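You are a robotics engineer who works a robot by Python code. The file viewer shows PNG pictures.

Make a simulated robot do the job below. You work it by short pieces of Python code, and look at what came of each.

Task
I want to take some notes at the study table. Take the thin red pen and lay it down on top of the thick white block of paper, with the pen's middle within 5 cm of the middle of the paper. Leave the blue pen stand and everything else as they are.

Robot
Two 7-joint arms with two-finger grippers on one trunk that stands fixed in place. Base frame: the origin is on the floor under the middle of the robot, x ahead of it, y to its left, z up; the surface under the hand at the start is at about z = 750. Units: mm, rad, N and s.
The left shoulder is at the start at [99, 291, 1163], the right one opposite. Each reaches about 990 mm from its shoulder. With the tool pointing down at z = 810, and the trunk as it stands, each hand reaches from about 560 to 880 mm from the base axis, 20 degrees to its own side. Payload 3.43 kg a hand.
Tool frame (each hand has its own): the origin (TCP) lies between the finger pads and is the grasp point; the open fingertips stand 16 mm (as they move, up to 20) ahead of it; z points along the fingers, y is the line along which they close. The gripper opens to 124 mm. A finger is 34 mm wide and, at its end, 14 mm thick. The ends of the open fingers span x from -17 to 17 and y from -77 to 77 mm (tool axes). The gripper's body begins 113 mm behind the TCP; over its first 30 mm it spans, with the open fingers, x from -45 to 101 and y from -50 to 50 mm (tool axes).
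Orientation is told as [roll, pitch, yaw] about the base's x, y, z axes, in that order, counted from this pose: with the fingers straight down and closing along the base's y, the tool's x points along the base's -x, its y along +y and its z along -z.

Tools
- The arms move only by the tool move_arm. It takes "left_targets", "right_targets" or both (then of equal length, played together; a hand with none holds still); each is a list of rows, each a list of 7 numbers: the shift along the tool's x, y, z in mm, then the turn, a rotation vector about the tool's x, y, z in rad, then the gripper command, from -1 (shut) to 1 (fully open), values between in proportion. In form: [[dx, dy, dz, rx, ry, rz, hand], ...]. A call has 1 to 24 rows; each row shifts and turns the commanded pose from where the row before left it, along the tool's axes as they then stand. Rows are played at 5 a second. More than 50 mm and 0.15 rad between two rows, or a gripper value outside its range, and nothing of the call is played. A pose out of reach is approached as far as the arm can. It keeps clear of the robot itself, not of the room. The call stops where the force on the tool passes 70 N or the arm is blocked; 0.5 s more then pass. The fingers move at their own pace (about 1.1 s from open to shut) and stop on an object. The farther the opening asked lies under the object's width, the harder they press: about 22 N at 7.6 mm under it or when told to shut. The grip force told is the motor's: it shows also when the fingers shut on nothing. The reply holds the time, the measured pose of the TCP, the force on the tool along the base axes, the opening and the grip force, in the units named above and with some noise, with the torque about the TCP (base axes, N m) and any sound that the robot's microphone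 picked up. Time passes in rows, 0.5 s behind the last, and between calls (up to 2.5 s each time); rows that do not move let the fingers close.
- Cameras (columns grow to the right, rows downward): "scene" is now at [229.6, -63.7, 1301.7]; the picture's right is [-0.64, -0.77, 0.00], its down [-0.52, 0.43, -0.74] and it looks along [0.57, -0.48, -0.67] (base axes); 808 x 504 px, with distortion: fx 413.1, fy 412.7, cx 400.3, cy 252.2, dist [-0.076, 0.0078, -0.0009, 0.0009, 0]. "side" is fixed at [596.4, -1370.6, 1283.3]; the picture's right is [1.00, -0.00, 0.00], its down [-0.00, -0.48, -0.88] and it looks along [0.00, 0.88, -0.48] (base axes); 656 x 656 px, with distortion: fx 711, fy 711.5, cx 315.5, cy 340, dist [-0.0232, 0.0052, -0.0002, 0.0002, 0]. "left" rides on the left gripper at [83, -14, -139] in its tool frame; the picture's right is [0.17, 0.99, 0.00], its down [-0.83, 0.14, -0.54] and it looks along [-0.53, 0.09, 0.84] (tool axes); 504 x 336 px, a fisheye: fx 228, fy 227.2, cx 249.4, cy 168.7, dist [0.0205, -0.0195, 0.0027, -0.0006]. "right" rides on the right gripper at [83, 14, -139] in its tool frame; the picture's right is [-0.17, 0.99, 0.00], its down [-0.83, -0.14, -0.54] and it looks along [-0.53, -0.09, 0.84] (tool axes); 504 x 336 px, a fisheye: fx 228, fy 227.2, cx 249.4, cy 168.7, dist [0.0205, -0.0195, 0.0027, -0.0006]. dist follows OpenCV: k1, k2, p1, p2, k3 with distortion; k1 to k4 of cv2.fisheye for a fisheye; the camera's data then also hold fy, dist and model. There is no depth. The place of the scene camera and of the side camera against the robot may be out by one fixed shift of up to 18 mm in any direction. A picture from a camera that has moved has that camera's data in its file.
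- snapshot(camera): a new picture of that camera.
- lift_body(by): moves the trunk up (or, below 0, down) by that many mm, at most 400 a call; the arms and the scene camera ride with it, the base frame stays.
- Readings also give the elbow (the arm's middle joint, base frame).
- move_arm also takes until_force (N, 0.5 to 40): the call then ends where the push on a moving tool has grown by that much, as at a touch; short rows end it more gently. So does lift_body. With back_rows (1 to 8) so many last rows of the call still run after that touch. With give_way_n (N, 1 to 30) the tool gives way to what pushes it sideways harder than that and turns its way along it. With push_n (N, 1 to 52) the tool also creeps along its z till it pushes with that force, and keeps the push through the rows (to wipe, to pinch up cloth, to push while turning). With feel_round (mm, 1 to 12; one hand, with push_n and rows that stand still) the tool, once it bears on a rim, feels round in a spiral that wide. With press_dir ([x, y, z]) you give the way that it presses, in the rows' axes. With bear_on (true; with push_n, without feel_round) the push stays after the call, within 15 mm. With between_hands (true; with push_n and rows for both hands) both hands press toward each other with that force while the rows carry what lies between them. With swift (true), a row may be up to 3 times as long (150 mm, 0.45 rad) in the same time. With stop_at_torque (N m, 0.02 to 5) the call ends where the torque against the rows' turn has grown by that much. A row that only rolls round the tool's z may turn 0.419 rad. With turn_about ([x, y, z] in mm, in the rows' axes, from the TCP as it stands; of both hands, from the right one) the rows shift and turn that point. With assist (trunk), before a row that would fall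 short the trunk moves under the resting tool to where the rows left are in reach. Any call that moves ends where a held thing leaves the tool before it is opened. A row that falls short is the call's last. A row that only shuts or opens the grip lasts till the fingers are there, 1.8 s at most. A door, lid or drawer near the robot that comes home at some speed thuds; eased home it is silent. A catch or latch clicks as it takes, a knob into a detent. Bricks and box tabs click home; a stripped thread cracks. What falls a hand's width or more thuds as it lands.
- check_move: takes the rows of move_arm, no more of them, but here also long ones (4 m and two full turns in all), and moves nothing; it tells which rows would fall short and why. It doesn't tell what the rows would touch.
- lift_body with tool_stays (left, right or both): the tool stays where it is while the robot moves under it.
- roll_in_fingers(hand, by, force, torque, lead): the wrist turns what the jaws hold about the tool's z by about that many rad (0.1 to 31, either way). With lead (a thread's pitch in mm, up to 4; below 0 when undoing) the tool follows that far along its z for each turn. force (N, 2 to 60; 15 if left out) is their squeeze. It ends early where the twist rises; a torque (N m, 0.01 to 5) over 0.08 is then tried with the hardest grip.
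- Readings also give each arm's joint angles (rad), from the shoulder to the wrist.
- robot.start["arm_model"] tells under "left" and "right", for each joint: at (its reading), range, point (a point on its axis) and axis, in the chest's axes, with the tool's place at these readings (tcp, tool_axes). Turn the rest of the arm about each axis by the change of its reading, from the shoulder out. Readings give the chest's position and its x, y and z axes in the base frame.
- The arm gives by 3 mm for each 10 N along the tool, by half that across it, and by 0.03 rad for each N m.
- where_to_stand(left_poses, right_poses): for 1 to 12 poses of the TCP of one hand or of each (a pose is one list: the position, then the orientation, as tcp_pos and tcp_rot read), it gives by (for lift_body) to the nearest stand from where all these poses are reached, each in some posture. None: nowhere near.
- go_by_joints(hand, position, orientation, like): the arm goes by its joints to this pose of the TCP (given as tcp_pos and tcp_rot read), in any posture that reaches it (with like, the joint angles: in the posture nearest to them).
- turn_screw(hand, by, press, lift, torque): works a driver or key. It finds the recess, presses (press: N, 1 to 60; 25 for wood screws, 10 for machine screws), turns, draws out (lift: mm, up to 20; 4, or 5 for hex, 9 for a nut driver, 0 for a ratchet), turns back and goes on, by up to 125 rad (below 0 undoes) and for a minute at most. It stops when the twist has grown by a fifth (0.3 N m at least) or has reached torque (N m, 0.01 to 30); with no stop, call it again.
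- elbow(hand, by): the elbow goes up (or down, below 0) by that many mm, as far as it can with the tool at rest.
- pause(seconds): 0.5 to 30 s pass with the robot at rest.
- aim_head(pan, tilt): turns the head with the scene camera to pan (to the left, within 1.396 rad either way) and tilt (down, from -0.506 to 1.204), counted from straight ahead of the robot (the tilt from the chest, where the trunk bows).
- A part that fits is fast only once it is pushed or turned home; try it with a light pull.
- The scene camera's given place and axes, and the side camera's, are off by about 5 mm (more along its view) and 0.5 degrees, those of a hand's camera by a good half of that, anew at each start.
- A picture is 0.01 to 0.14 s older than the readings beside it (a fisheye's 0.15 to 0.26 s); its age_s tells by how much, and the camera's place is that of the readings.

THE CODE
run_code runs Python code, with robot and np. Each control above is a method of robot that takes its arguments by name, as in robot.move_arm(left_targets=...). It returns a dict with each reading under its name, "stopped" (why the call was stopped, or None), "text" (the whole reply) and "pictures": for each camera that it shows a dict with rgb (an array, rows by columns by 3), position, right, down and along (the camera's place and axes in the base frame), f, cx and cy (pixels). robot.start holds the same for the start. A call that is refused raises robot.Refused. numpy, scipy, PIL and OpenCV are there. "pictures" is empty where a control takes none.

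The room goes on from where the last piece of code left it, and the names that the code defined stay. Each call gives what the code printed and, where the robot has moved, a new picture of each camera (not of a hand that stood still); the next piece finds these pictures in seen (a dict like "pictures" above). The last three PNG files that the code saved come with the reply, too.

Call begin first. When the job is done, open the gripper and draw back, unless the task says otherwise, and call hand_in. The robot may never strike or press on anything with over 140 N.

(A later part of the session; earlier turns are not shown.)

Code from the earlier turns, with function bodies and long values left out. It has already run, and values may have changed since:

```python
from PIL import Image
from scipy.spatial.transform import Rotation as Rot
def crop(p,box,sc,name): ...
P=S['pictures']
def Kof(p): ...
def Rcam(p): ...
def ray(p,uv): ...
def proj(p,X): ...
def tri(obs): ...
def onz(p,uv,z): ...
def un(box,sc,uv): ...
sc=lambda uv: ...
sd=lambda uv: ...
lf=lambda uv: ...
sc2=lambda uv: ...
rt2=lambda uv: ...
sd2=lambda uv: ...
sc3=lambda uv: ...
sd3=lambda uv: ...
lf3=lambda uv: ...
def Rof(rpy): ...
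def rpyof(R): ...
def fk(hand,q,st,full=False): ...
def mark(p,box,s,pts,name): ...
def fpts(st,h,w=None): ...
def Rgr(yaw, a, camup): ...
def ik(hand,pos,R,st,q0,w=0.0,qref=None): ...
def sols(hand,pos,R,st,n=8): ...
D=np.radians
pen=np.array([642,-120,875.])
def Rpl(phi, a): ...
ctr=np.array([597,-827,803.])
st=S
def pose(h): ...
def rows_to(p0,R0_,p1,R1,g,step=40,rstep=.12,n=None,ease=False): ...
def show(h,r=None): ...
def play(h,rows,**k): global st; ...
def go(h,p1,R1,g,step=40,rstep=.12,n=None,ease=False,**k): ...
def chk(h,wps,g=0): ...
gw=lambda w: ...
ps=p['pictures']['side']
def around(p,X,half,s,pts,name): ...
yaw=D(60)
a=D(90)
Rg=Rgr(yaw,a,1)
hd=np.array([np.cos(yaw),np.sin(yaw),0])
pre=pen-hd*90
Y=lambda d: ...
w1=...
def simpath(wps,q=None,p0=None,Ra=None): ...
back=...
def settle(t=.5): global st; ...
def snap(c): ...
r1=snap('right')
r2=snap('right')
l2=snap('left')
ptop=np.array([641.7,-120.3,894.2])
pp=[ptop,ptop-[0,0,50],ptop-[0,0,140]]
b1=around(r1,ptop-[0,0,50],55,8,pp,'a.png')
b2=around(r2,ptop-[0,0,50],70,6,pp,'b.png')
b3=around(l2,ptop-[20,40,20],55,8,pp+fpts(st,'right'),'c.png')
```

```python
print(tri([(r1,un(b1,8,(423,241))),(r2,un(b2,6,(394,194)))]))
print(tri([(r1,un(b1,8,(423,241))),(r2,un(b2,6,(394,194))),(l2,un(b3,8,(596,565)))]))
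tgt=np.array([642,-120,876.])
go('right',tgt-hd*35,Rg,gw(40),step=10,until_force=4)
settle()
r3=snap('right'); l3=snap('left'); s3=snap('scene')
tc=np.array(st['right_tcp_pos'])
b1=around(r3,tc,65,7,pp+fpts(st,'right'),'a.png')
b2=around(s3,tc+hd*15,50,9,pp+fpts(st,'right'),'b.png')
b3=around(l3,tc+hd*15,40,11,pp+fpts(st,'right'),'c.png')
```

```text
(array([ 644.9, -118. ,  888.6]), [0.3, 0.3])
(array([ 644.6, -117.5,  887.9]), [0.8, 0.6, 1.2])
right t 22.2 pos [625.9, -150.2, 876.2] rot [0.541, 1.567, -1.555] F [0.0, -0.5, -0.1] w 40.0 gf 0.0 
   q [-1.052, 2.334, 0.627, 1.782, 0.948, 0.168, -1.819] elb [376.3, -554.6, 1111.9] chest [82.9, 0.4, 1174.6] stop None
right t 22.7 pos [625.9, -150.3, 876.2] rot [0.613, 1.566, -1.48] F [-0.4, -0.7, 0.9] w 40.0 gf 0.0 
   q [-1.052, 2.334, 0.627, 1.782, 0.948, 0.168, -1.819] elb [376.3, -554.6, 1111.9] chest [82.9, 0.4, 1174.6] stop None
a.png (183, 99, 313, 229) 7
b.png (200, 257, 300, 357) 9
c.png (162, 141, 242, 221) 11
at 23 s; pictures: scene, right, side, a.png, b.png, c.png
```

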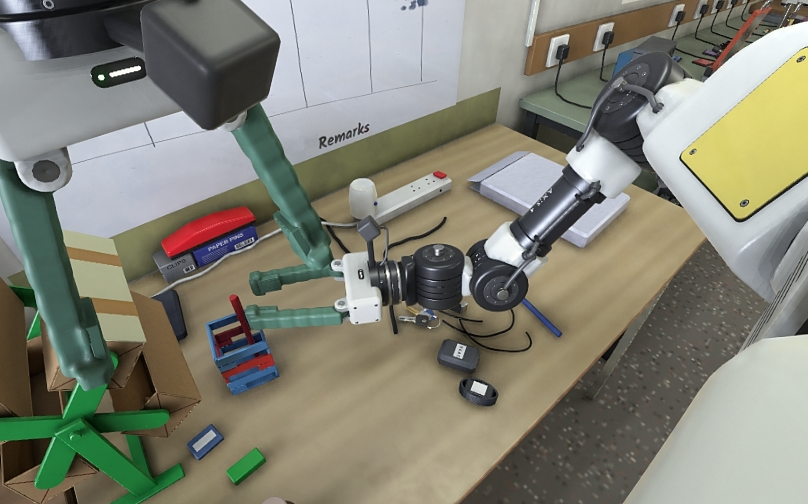

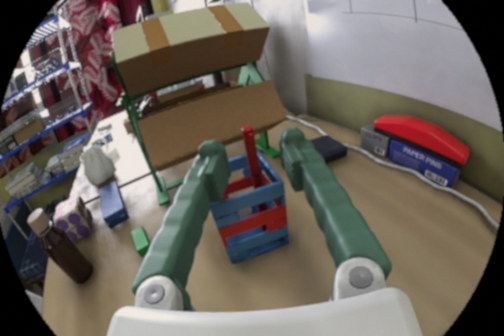

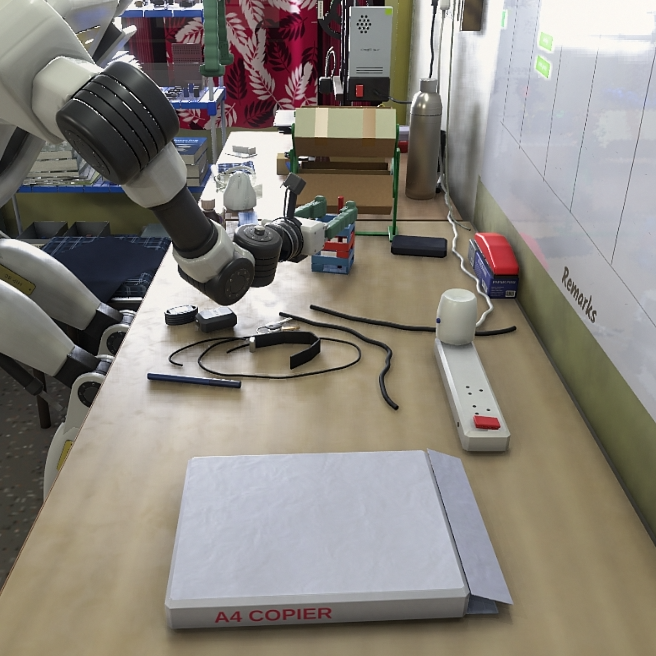

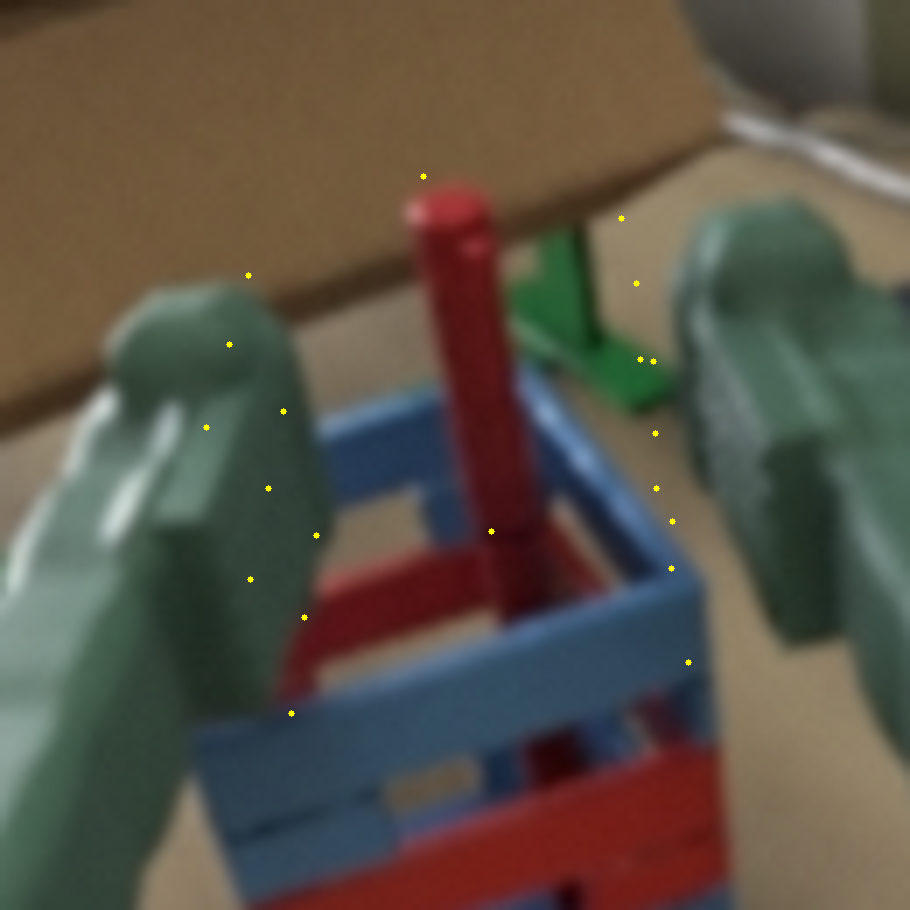

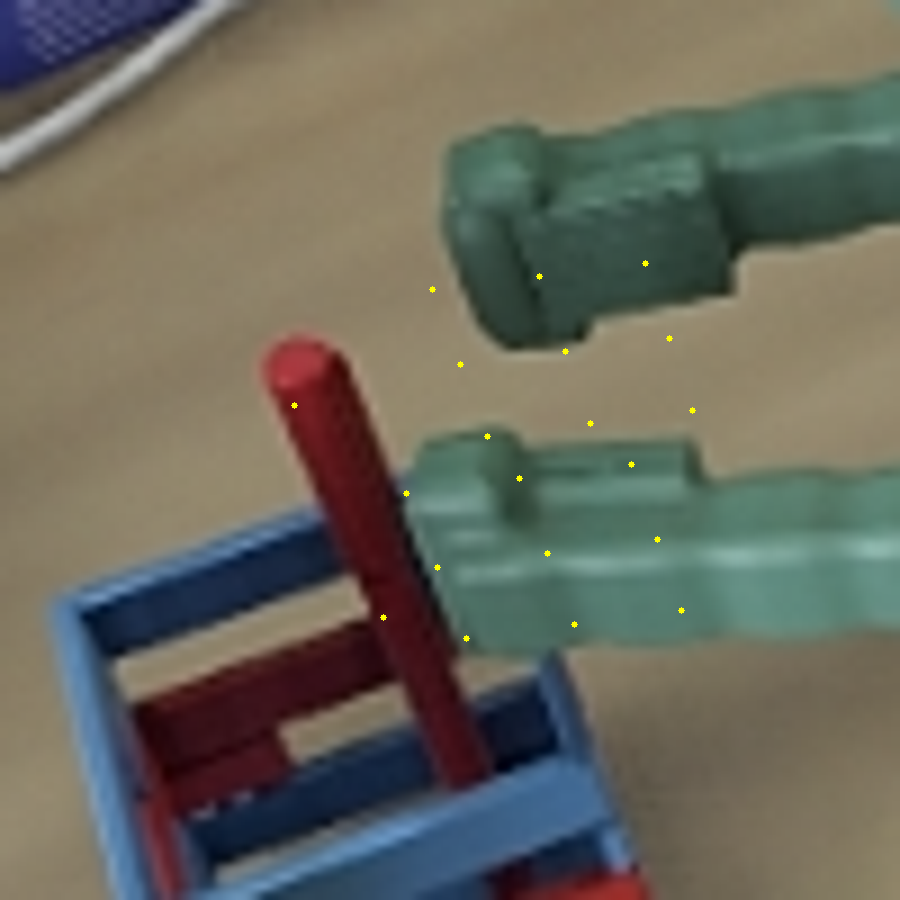

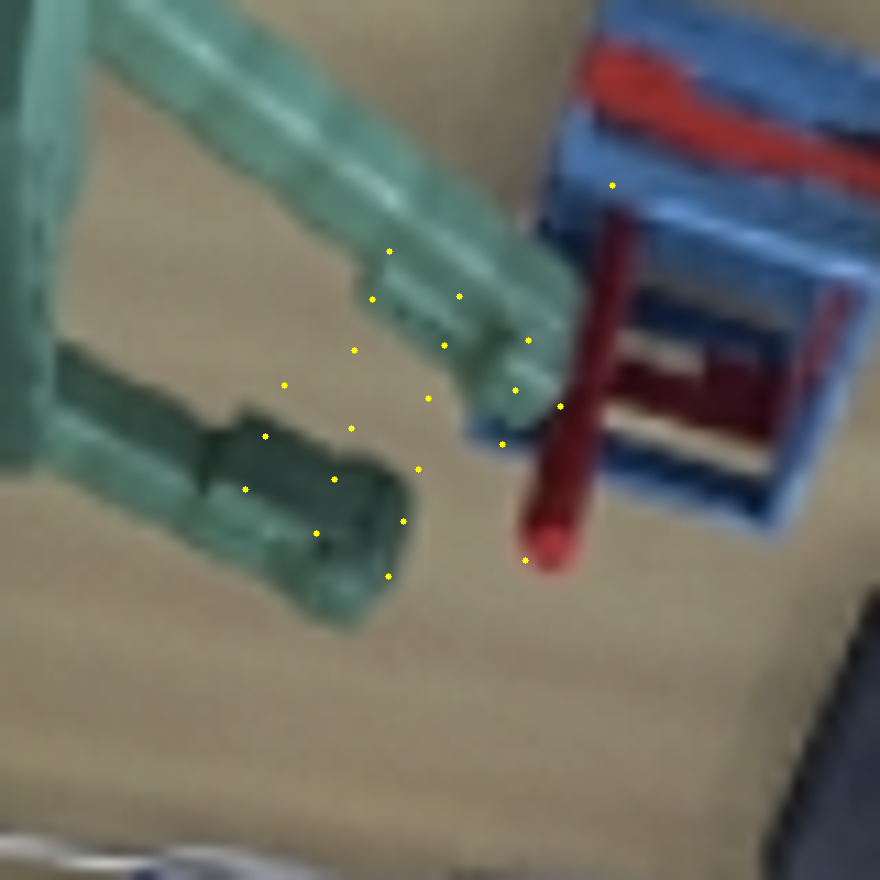

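```python
A=lambda uv:(r3,un(b1,7,uv));B=lambda uv:(s3,un(b2,9,uv));C=lambda uv:(l3,un(b3,11,uv))
p0,Ra=pose('right')
for nm,obs in dict(e1=[A((185,335)),B((463,467)),C((521,388))],e2=[A((778,258)),B((493,165)),C((338,590))],pen=[A((452,207)),B((302,366)),C((549,547))],
   rim=[A((700,580)),]).items():
    if len(obs)<2: continue
    for sel in([0,1,2],[0,1],[0,2]):
        X,e=tri([obs[i] for i in sel]); print(nm,sel,X,e,'tool',(Ra.T@(X-p0)).round(1))
print(tri([(r1,un((210,166),8,(423,241))),(r2,un((187,80),6,(394,194))),A((452,207))]))
print('rim',tri([(r1,un((210,166),8,(597,480))),(r2,un((187,80),6,(557,450))),A((702,578))]))
print('rim',tri([(r1,un((210,166),8,(230,620))),A((192,735))]))
```

```text
e1 [0, 1, 2] [ 608.2 -129.4  892.9] [2.2, 7.4, 6.5] tool [ 16.8 -25.7   9.2]
e1 [0, 1] [ 608.5 -134.5  895.7] [3.5, 3.5] tool [ 19.6 -22.9   4.9]
e1 [0, 2] [ 608.2 -124.2  887.9] [0.6, 0.6] tool [ 11.8 -28.3  13.7]
e2 [0, 1, 2] [ 661.8 -160.5  892.3] [2.8, 7.2, 5.2] tool [16.  36.2  9. ]
e2 [0, 1] [ 661.2 -163.6  894.9] [4.6, 4.6] tool [18.6 37.3  6. ]
e2 [0, 2] [ 662.4 -157.1  887.4] [0.6, 0.6] tool [11.2 35.1 12.3]
pen [0, 1, 2] [ 644.8 -120.6  890.9] [1.5, 6.0, 5.2] tool [14.8  1.6 35.1]
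pen [0, 1] [ 644.8 -124.2  893.2] [3.0, 3.0] tool [17.1  3.4 32. ]
pen [0, 2] [ 645.3 -116.8  887. ] [1.1, 1.1] tool [11.   0.1 38.7]
(array([ 645.2, -117.8,  888.4]), [0.1, 0.6, 0.5])
rim (array([ 658.5, -141.3,  839.9]), [0.8, 1.8, 1.1])
rim (array([ 592.7, -131.5,  843.6]), [1.4, 1.4])
at 23 s; pictures: none, as the robot has not moved
```

```python
p0,Ra=pose('right')
tg=p0+Ra@np.array([-3,-3.2,33.])
go('right',tg,Rg,gw(40),step=8,until_force=3)
play('right',[[0,0,0,0,0,0,gw(w)] for w in(34,28,22,22)])
settle()
r4=snap('right'); l4=snap('left'); s4=snap('scene')
tc=np.array(st['right_tcp_pos'])
b1=around(r4,tc,50,9,[],'a.png')
b2=around(s4,tc,40,11,[],'b.png')
b3=around(l4,tc,30,14,[],'c.png')
```

```text
right t 24.5 pos [641.4, -121.9, 872.9] rot [-2.663, 1.561, 1.52] F [0.5, -0.6, 0.5] w 40.0 gf 0.0 
   q [-1.089, 2.407, 0.67, 1.74, 0.953, 0.112, -1.805] elb [394.0, -532.9, 1099.1] chest [83.0, 0.4, 1174.6] stop None
right t 25.6 pos [641.4, -121.8, 872.9] rot [-2.678, 1.563, 1.504] F [0.0, 0.5, -0.1] w 21.6 gf 0.0 
   q [-1.091, 2.407, 0.67, 1.74, 0.953, 0.112, -1.805] elb [394.0, -532.9, 1099.1] chest [82.9, 0.4, 1174.6] stop None
right t 26.1 pos [641.4, -121.8, 872.9] rot [-2.68, 1.563, 1.502] F [0.6, 0.3, -0.4] w 21.6 gf 0.0 
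   q [-1.091, 2.407, 0.67, 1.74, 0.953, 0.112, -1.805] elb [394.0, -532.9, 1099.1] chest [82.9, 0.4, 1174.6] stop None
a.png (201, 113, 301, 213) 9
b.png (197, 271, 277, 351) 11
c.png (180, 154, 240, 214) 14
at 26 s; pictures: scene, right, side, a.png, b.png, c.png
```

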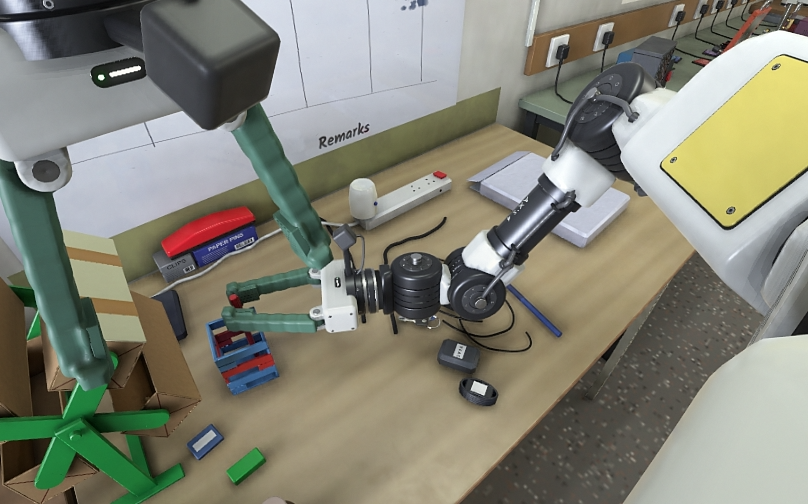

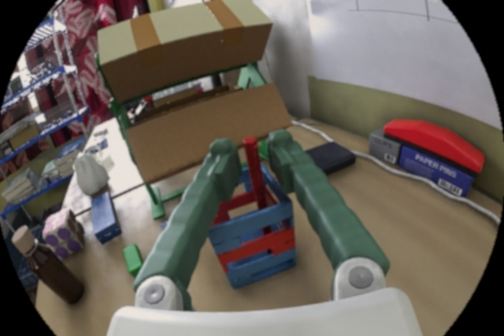

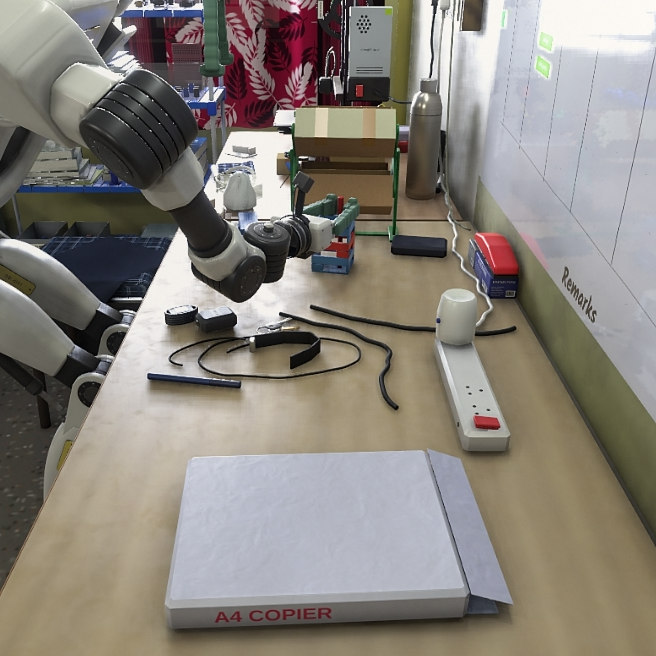

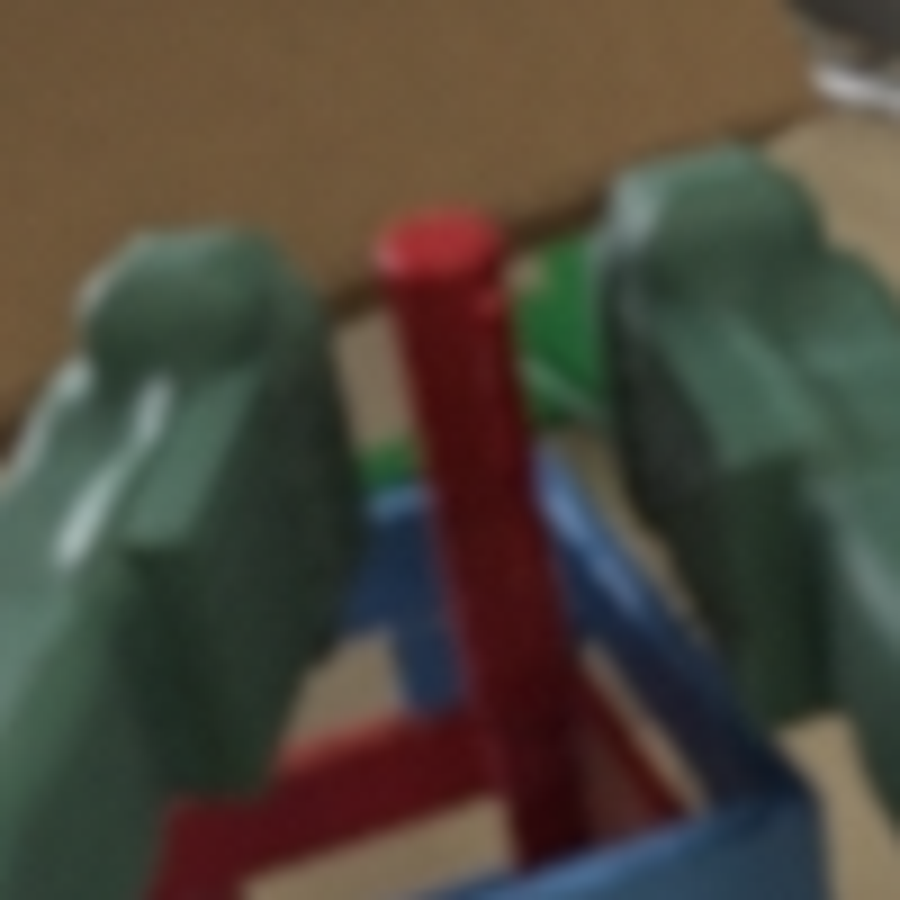

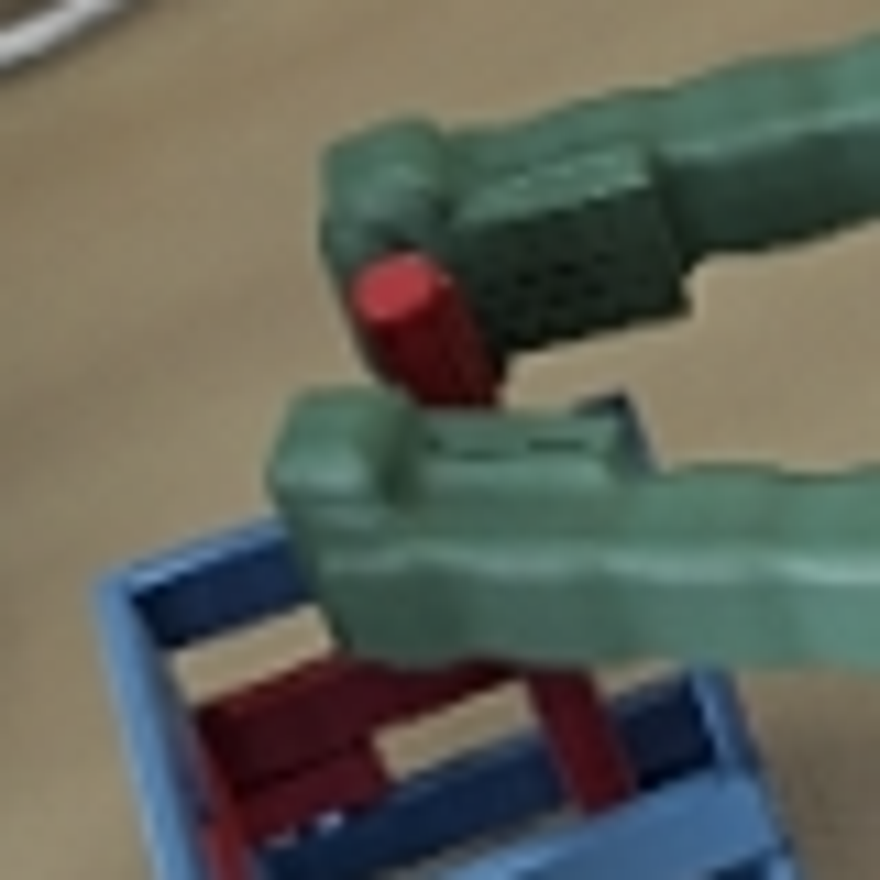

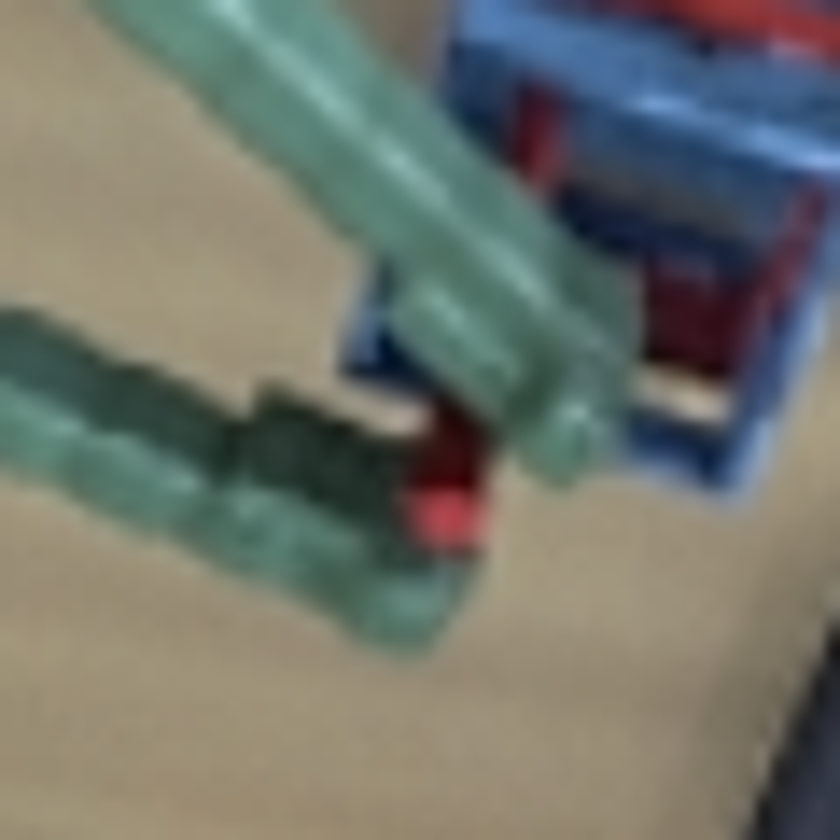

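```python
play('right',[[0,-.5,1.5,0,0,0,gw(22)]]+[[0,0,0,0,0,0,gw(w)] for w in(18,14.5,11,7.5,4,0,0,0)])
settle()
r5=snap('right'); l5=snap('left'); s5=snap('scene')
tc=np.array(st['right_tcp_pos'])
b1=around(r5,tc,50,9,[],'a.png')
b2=around(s5,tc-[0,0,30],55,8,[],'b.png')
b3=around(l5,tc,30,14,[],'c.png')
```

```text
right t 28.1 pos [641.3, -118.9, 872.2] rot [-2.68, 1.563, 1.502] F [-0.2, 0.7, -0.6] w 0.0 gf 21.3 
   q [-1.091, 2.41, 0.672, 1.74, 0.953, 0.108, -1.805] elb [392.8, -530.1, 1099.8] chest [82.9, 0.4, 1174.6] stop None
right t 28.6 pos [641.3, -118.9, 872.2] rot [-2.68, 1.563, 1.502] F [1.3, 0.0, -0.4] w 0.0 gf 20.8 
   q [-1.091, 2.41, 0.672, 1.74, 0.953, 0.108, -1.805] elb [392.8, -530.1, 1099.8] chest [82.9, 0.4, 1174.6] stop None
a.png (200, 113, 300, 213) 9
b.png (186, 271, 296, 381) 8
c.png (181, 154, 241, 214) 14
at 29 s; pictures: scene, right, side, a.png, b.png, c.png
```

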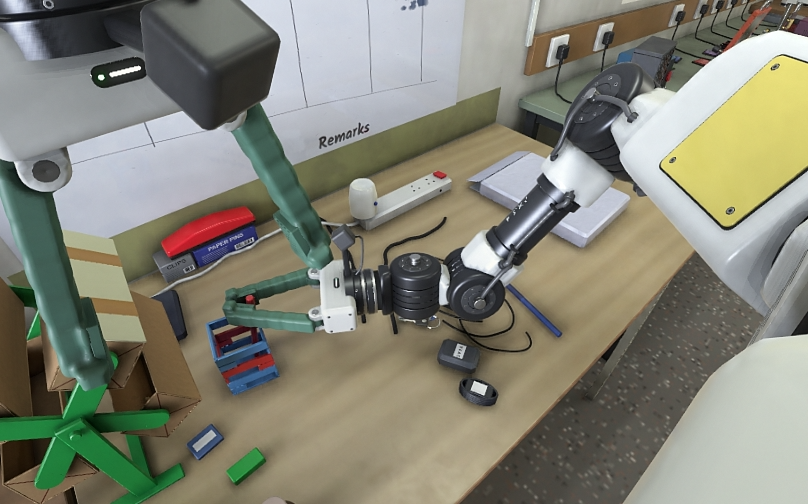

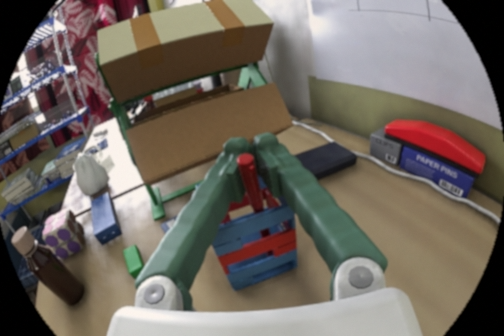

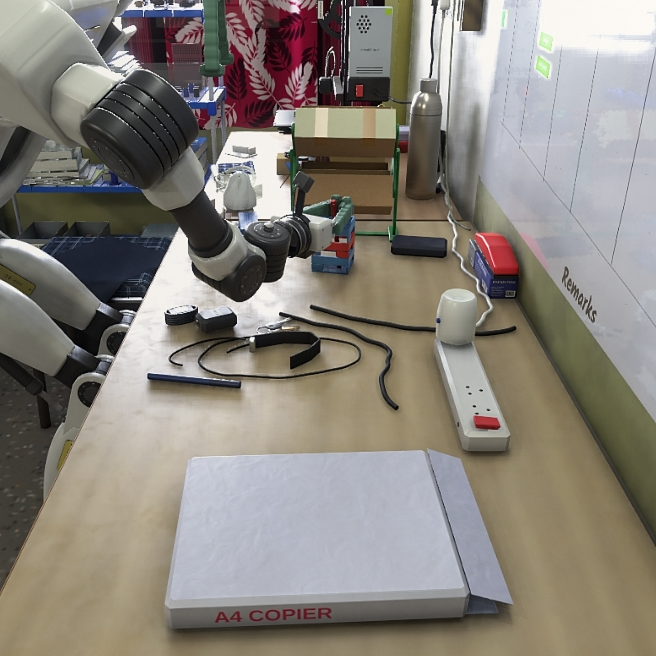

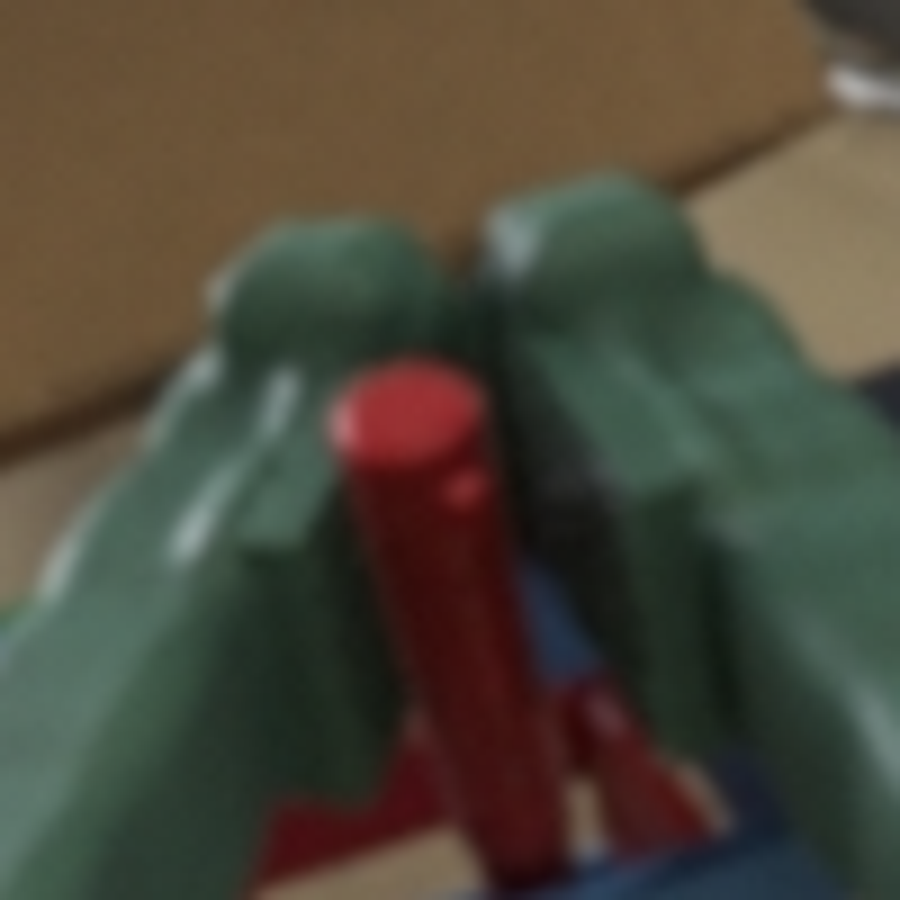

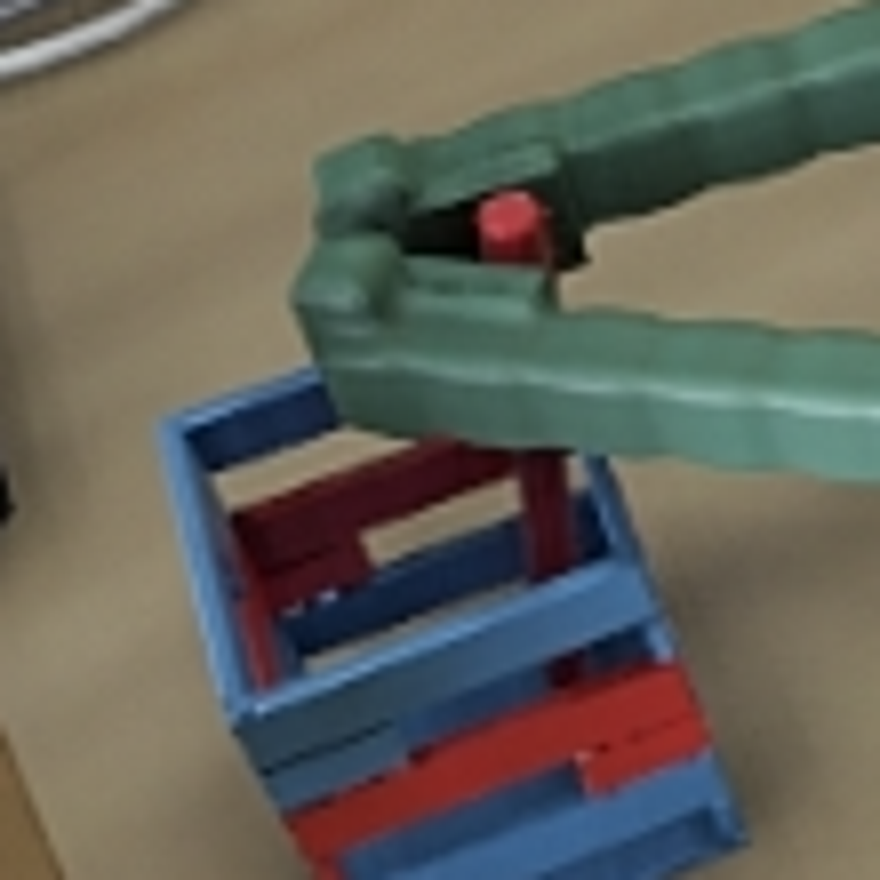

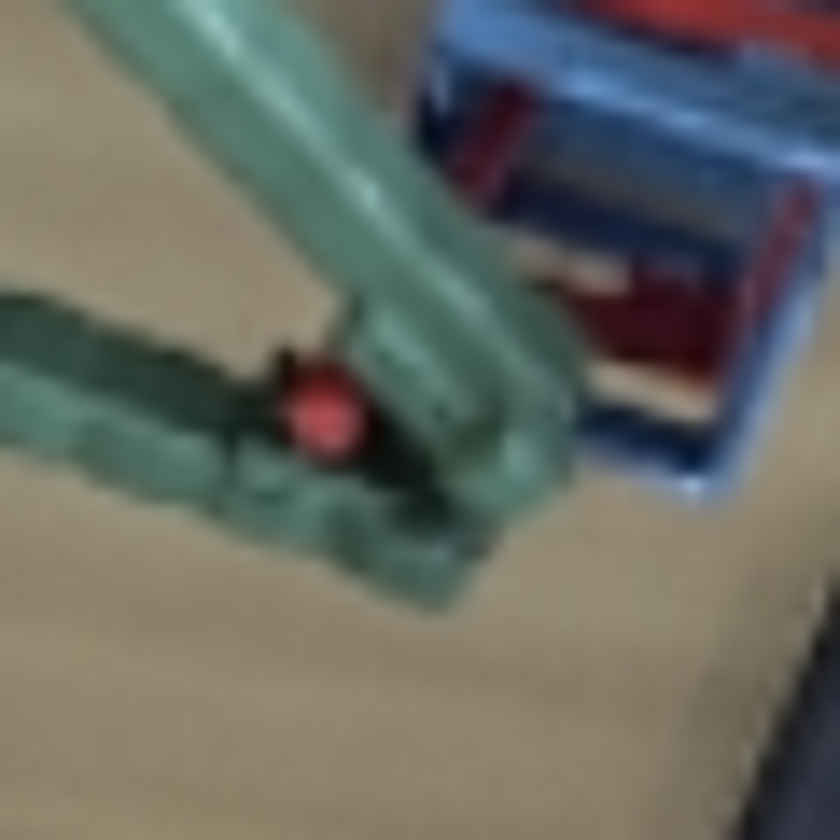

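```python
play('right',[[0,0,0,0,0,0,gw(w)] for w in(8,16,26,36,44,44)])
settle()
r6=snap('right'); st6=dict(st)
p0,Ra=pose('right')
go('right',p0-hd*65+[0,0,6],Rg,gw(44),step=10)
settle()
r7=snap('right'); l7=snap('left'); s7=snap('scene'); d7=snap('side')
b1=around(r7,[632,-130,850],60,8,[],'a.png')
b2=around(s7,[632,-120,835],60,8,[],'b.png')
b3=around(l7,[632,-120,835],36,13,[],'c.png')
```

```text
right t 31.2 pos [641.3, -118.9, 872.2] rot [-2.68, 1.563, 1.502] F [-0.4, 0.2, -0.4] w 44.0 gf 0.1 
   q [-1.091, 2.41, 0.672, 1.74, 0.953, 0.108, -1.805] elb [392.8, -530.1, 1099.8] chest [82.9, 0.4, 1174.6] stop None
right t 31.7 pos [641.3, -119.0, 872.2] rot [-2.684, 1.562, 1.497] F [0.5, -0.1, -0.2] w 44.0 gf 0.1 
   q [-1.091, 2.41, 0.672, 1.74, 0.953, 0.108, -1.805] elb [392.8, -530.1, 1099.8] chest [82.9, 0.4, 1174.6] stop None
right t 33.5 pos [607.3, -175.2, 879.3] rot [0.75, 1.566, -1.347] F [0.0, 0.4, -0.1] w 44.0 gf 0.0 
   q [-1.03, 2.267, 0.583, 1.829, 0.958, 0.208, -1.848] elb [358.3, -574.7, 1119.6] chest [82.8, 0.3, 1174.6] stop None
right t 34.0 pos [607.6, -175.3, 879.5] rot [0.79, 1.564, -1.303] F [-0.3, 1.4, 0.1] w 44.0 gf 0.0 
   q [-1.03, 2.267, 0.583, 1.829, 0.958, 0.208, -1.848] elb [358.3, -574.7, 1119.6] chest [82.9, 0.4, 1174.6] stop None
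a.png (193, 100, 313, 220) 8
b.png (186, 273, 306, 393) 8
c.png (177, 135, 249, 207) 13
at 34 s; pictures: scene, right, side, a.png, b.png, c.png
```

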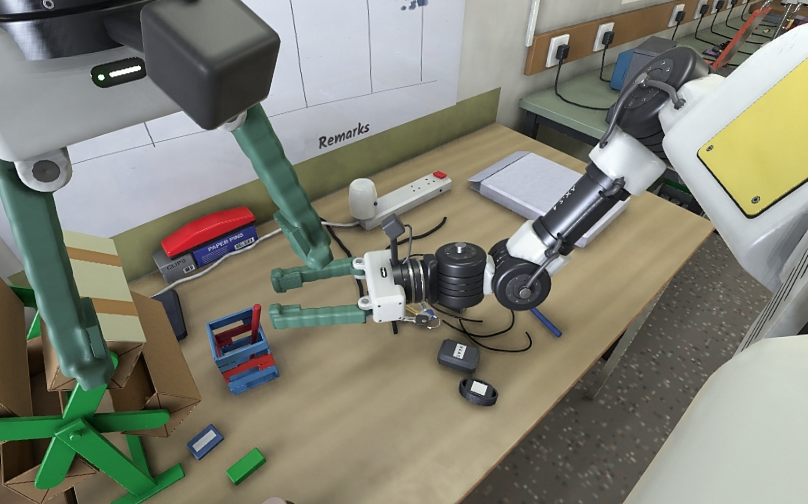

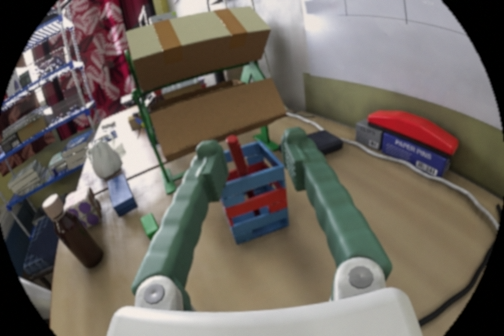

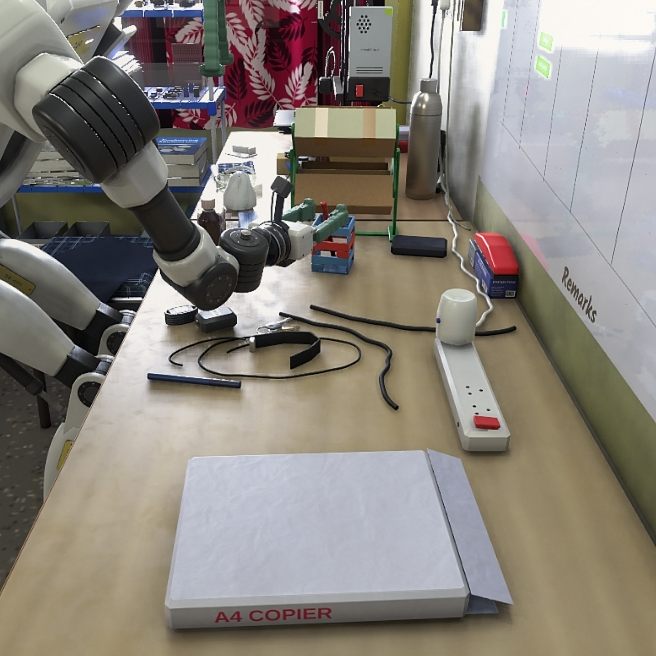

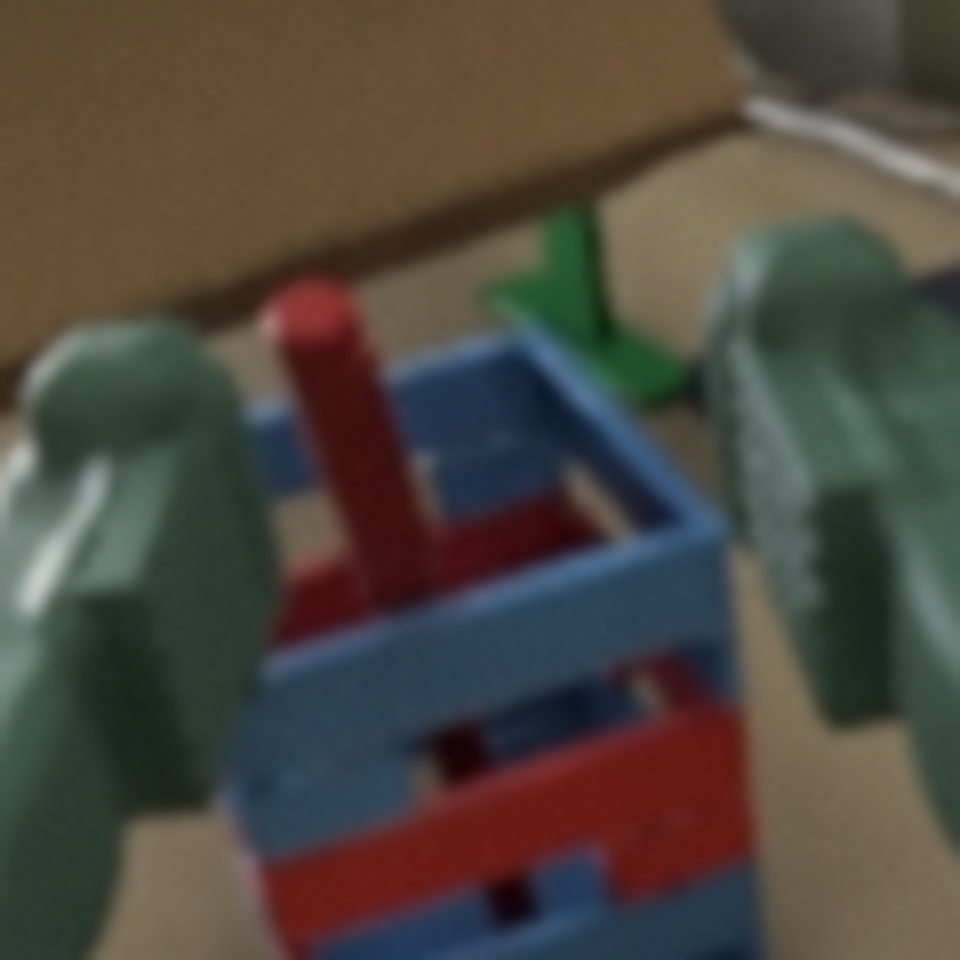

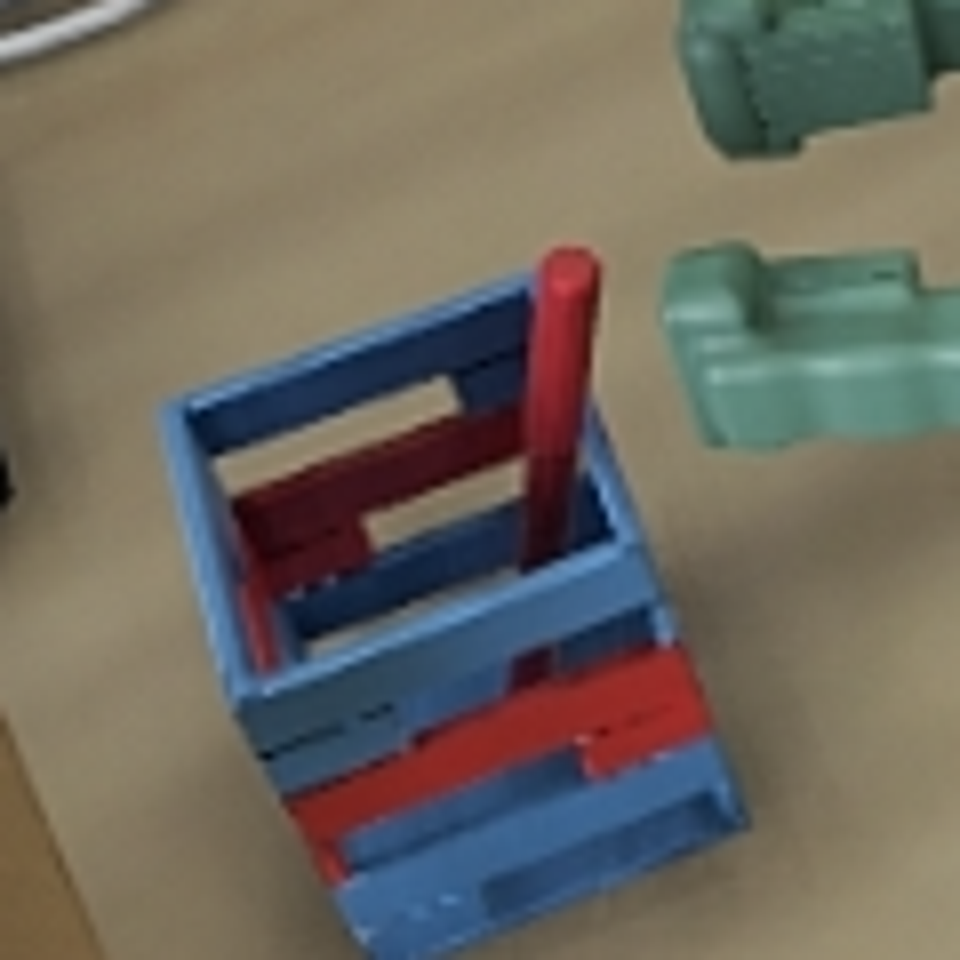

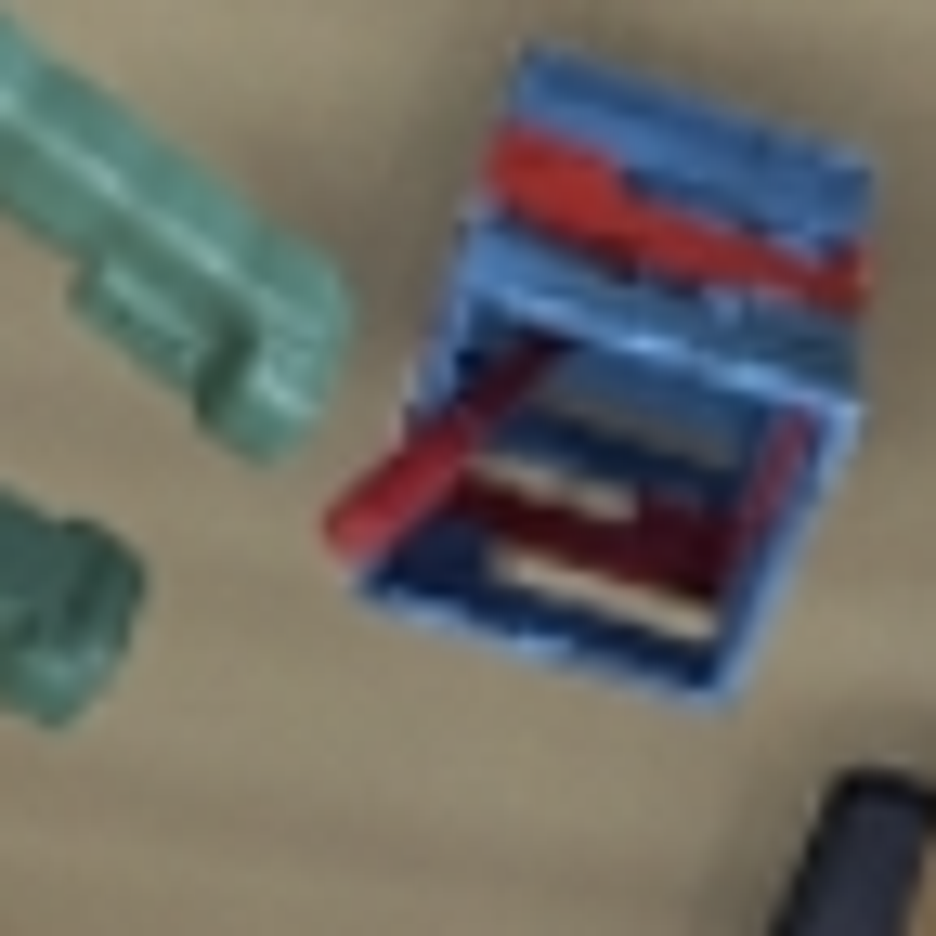

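```python
ref=np.array([642.0,-115.7,892.7])
def off(p,uv,X):
    o,d=ray(p,uv); v=X-o; return v-d*(v@d)
oS=off(s3,un((200,257),9,(302,366)),ref); oL=off(l3,un((162,141),11,(549,547)),ref)
oR=Rcam(r3).T@off(r3,un((183,99),7,(452,207)),ref)
oD=off(P['side'],un((280,170),7,(426,192)),ref)
print(oS,oL,oR,oD)
def cS(p): return {**p,'position':p['position']+oS}
def cL(p): return {**p,'position':p['position']+oL}
def cR(p): return {**p,'position':p['position']+Rcam(p)@oR}
def cD(p): return {**p,'position':p['position']+oD}
A=lambda uv:(cR(r7),un(b1,8,uv));B=lambda uv:(cS(s7),un(b2,8,uv));C=lambda uv:(cL(l7),un(b3,13,uv))
top,e=tri([A((312,313)),B((569,272)),C((352,535))]);print(top,e)
def plane(o1,o2):
    n=np.cross(ray(*o1)[1],ray(*o2)[1]);return n/np.linalg.norm(n)
N=np.array([plane(A((312,313)),A((511,902))),plane(B((569,272)),B((529,672))),plane(C((352,535)),C((541,352)))])
u,s_,vt=np.linalg.svd(N);d=vt[2]*(-np.sign(vt[2][2]));print(d,s_,np.degrees(np.arccos(-d[2])),np.degrees(np.arctan2(d[1],d[0])),top+d*138)
print('rim',tri([A((722,525)),B((632,540)),C((462,297))]) , tri([A((520,325)),B((535,272)),C((358,597))]))
print(tri([B((640,540)),C((455,295))]),tri([B((236,697)),C((862,403))]),tri([B((162,405)),C((728,708))]))
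mark(s7,(190,290,300,400),4,[],'a.png'); mark(P['scene'],(190,290,300,400),4,[],'b.png')
Image.fromarray(np.hstack([np.array(Image.open('a.png')),np.array(Image.open('b.png'))])).save('a.png')
mark(r6,(200,113,300,213),7,[],'b.png')
```

```text
[-3.11848202  8.27573336 -4.43370117] [1.7128207  0.61339845 1.34059028] [-4.98883873 -3.42451285 -0.66739087] [0.24057574 0.28408348 0.93816661]
[ 610.2 -134.1  888.3] [1.5, 0.7, 0.8]
[ 0.17200841  0.23610778 -0.95638184] [1.45399169 0.94122468 0.0020683 ] 16.984887711773524 53.92604521378675 [ 633.93716073 -101.51712581  756.3193063 ]
rim (array([ 630. , -130.7,  819.3]), [33.7, 14.3, 19.5]) (array([ 632.1, -133.4,  874.5]), [2.3, 3.2, 1.3])
(array([ 597.2, -126.7,  836.2]), [0.1, 0.1]) (array([593.8, -59.2, 857.3]), [0.7, 0.7]) (array([661.9, -72.1, 853. ]), [0.3, 0.3])
at 34 s; pictures: a.png, b.png
```

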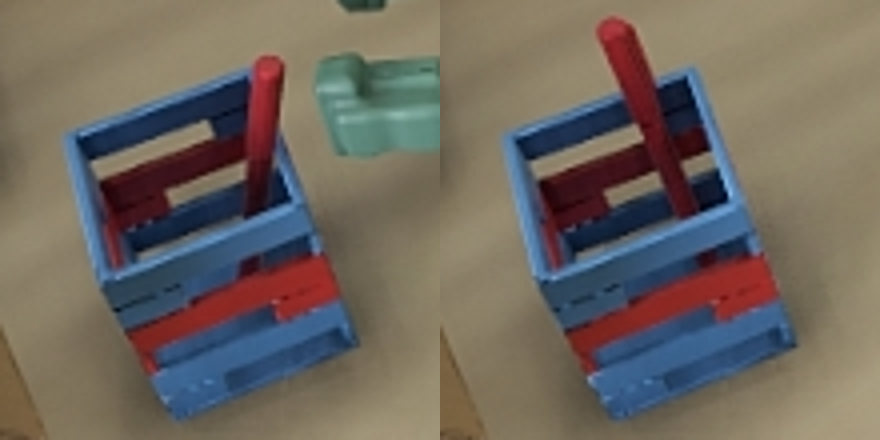

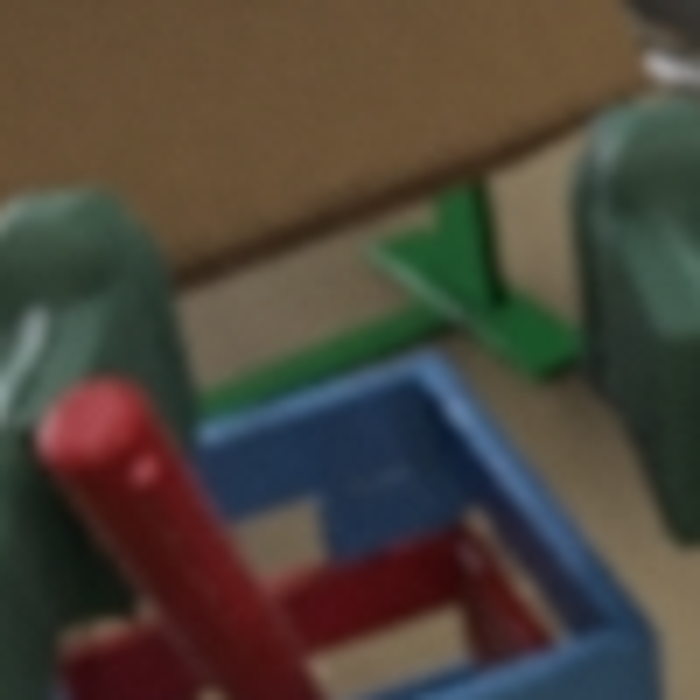

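```python
yaw2=np.arctan2(d[1],d[0]); th=D(38); a2=D(90)-(th-np.arccos(-d[2]))
Rg2=Rgr(yaw2,a2,1); print(Rg2.T@d)
pinch=top+d*14
tcp2=pinch-Rg2@np.array([2,0,12.]); print(pinch,tcp2)
hd2=np.array([np.cos(yaw2),np.sin(yaw2),0])
chk('right',[(tcp2-hd2*40+[0,0,10],Rg2),(tcp2,Rg2),(tcp2-d*120,Rg2)])
go('right',tcp2-hd2*40+[0,0,10],Rg2,gw(40),step=10,rstep=.06)
settle()
go('right',tcp2-hd2*12+[0,0,2],Rg2,gw(40),step=8,until_force=3)
settle()
r8=snap('right'); l8=snap('left'); s8=snap('scene')
b1=around(cR(r8),pinch,55,8,[top,top+d*40],'a.png')
b2=around(cS(s8),pinch,40,11,[top,top+d*40],'b.png')
b3=around(cL(l8),pinch,30,14,[top,top+d*40],'c.png')
```

```text
[-7.88010754e-01  1.29253525e-19  6.15661475e-01]
[ 612.60811776 -130.79449102  874.91065426] [ 605.58983022 -140.4281613   877.34705265]
every row is in reach
right t 35.9 pos [580.5, -173.3, 884.8] rot [-0.007, 1.204, -2.206] F [-0.2, 0.9, 0.1] w 40.0 gf 0.0 
   q [-0.649, 2.218, 0.429, 2.164, 0.531, -0.148, -1.81] elb [339.4, -589.6, 1209.9] chest [82.8, 0.5, 1174.6] stop None
right t 36.4 pos [580.7, -173.4, 884.7] rot [-0.008, 1.201, -2.207] F [-0.3, -0.7, 0.5] w 40.0 gf 0.0 
   q [-0.648, 2.218, 0.429, 2.164, 0.529, -0.147, -1.808] elb [340.6, -588.6, 1213.0] chest [82.9, 0.4, 1174.6] stop None
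right t 38.0 pos [600.5, -150.4, 881.9] rot [-0.008, 1.201, -2.207] F [0.7, -0.3, -0.8] w 40.0 gf 0.1 
   q [-0.693, 2.3, 0.482, 2.114, 0.539, -0.187, -1.761] elb [363.3, -566.2, 1206.2] chest [83.0, 0.4, 1174.6] stop None
right t 38.5 pos [600.1, -150.0, 882.0] rot [-0.008, 1.203, -2.207] F [0.1, 0.3, 0.6] w 40.0 gf 0.2 
   q [-0.693, 2.3, 0.483, 2.115, 0.539, -0.188, -1.761] elb [363.3, -566.2, 1206.2] chest [82.9, 0.4, 1174.6] stop None
a.png (198, 96, 308, 206) 8
b.png (216, 273, 296, 353) 11
c.png (176, 142, 236, 202) 14
at 39 s; pictures: scene, right, side, a.png, b.png, c.png
```

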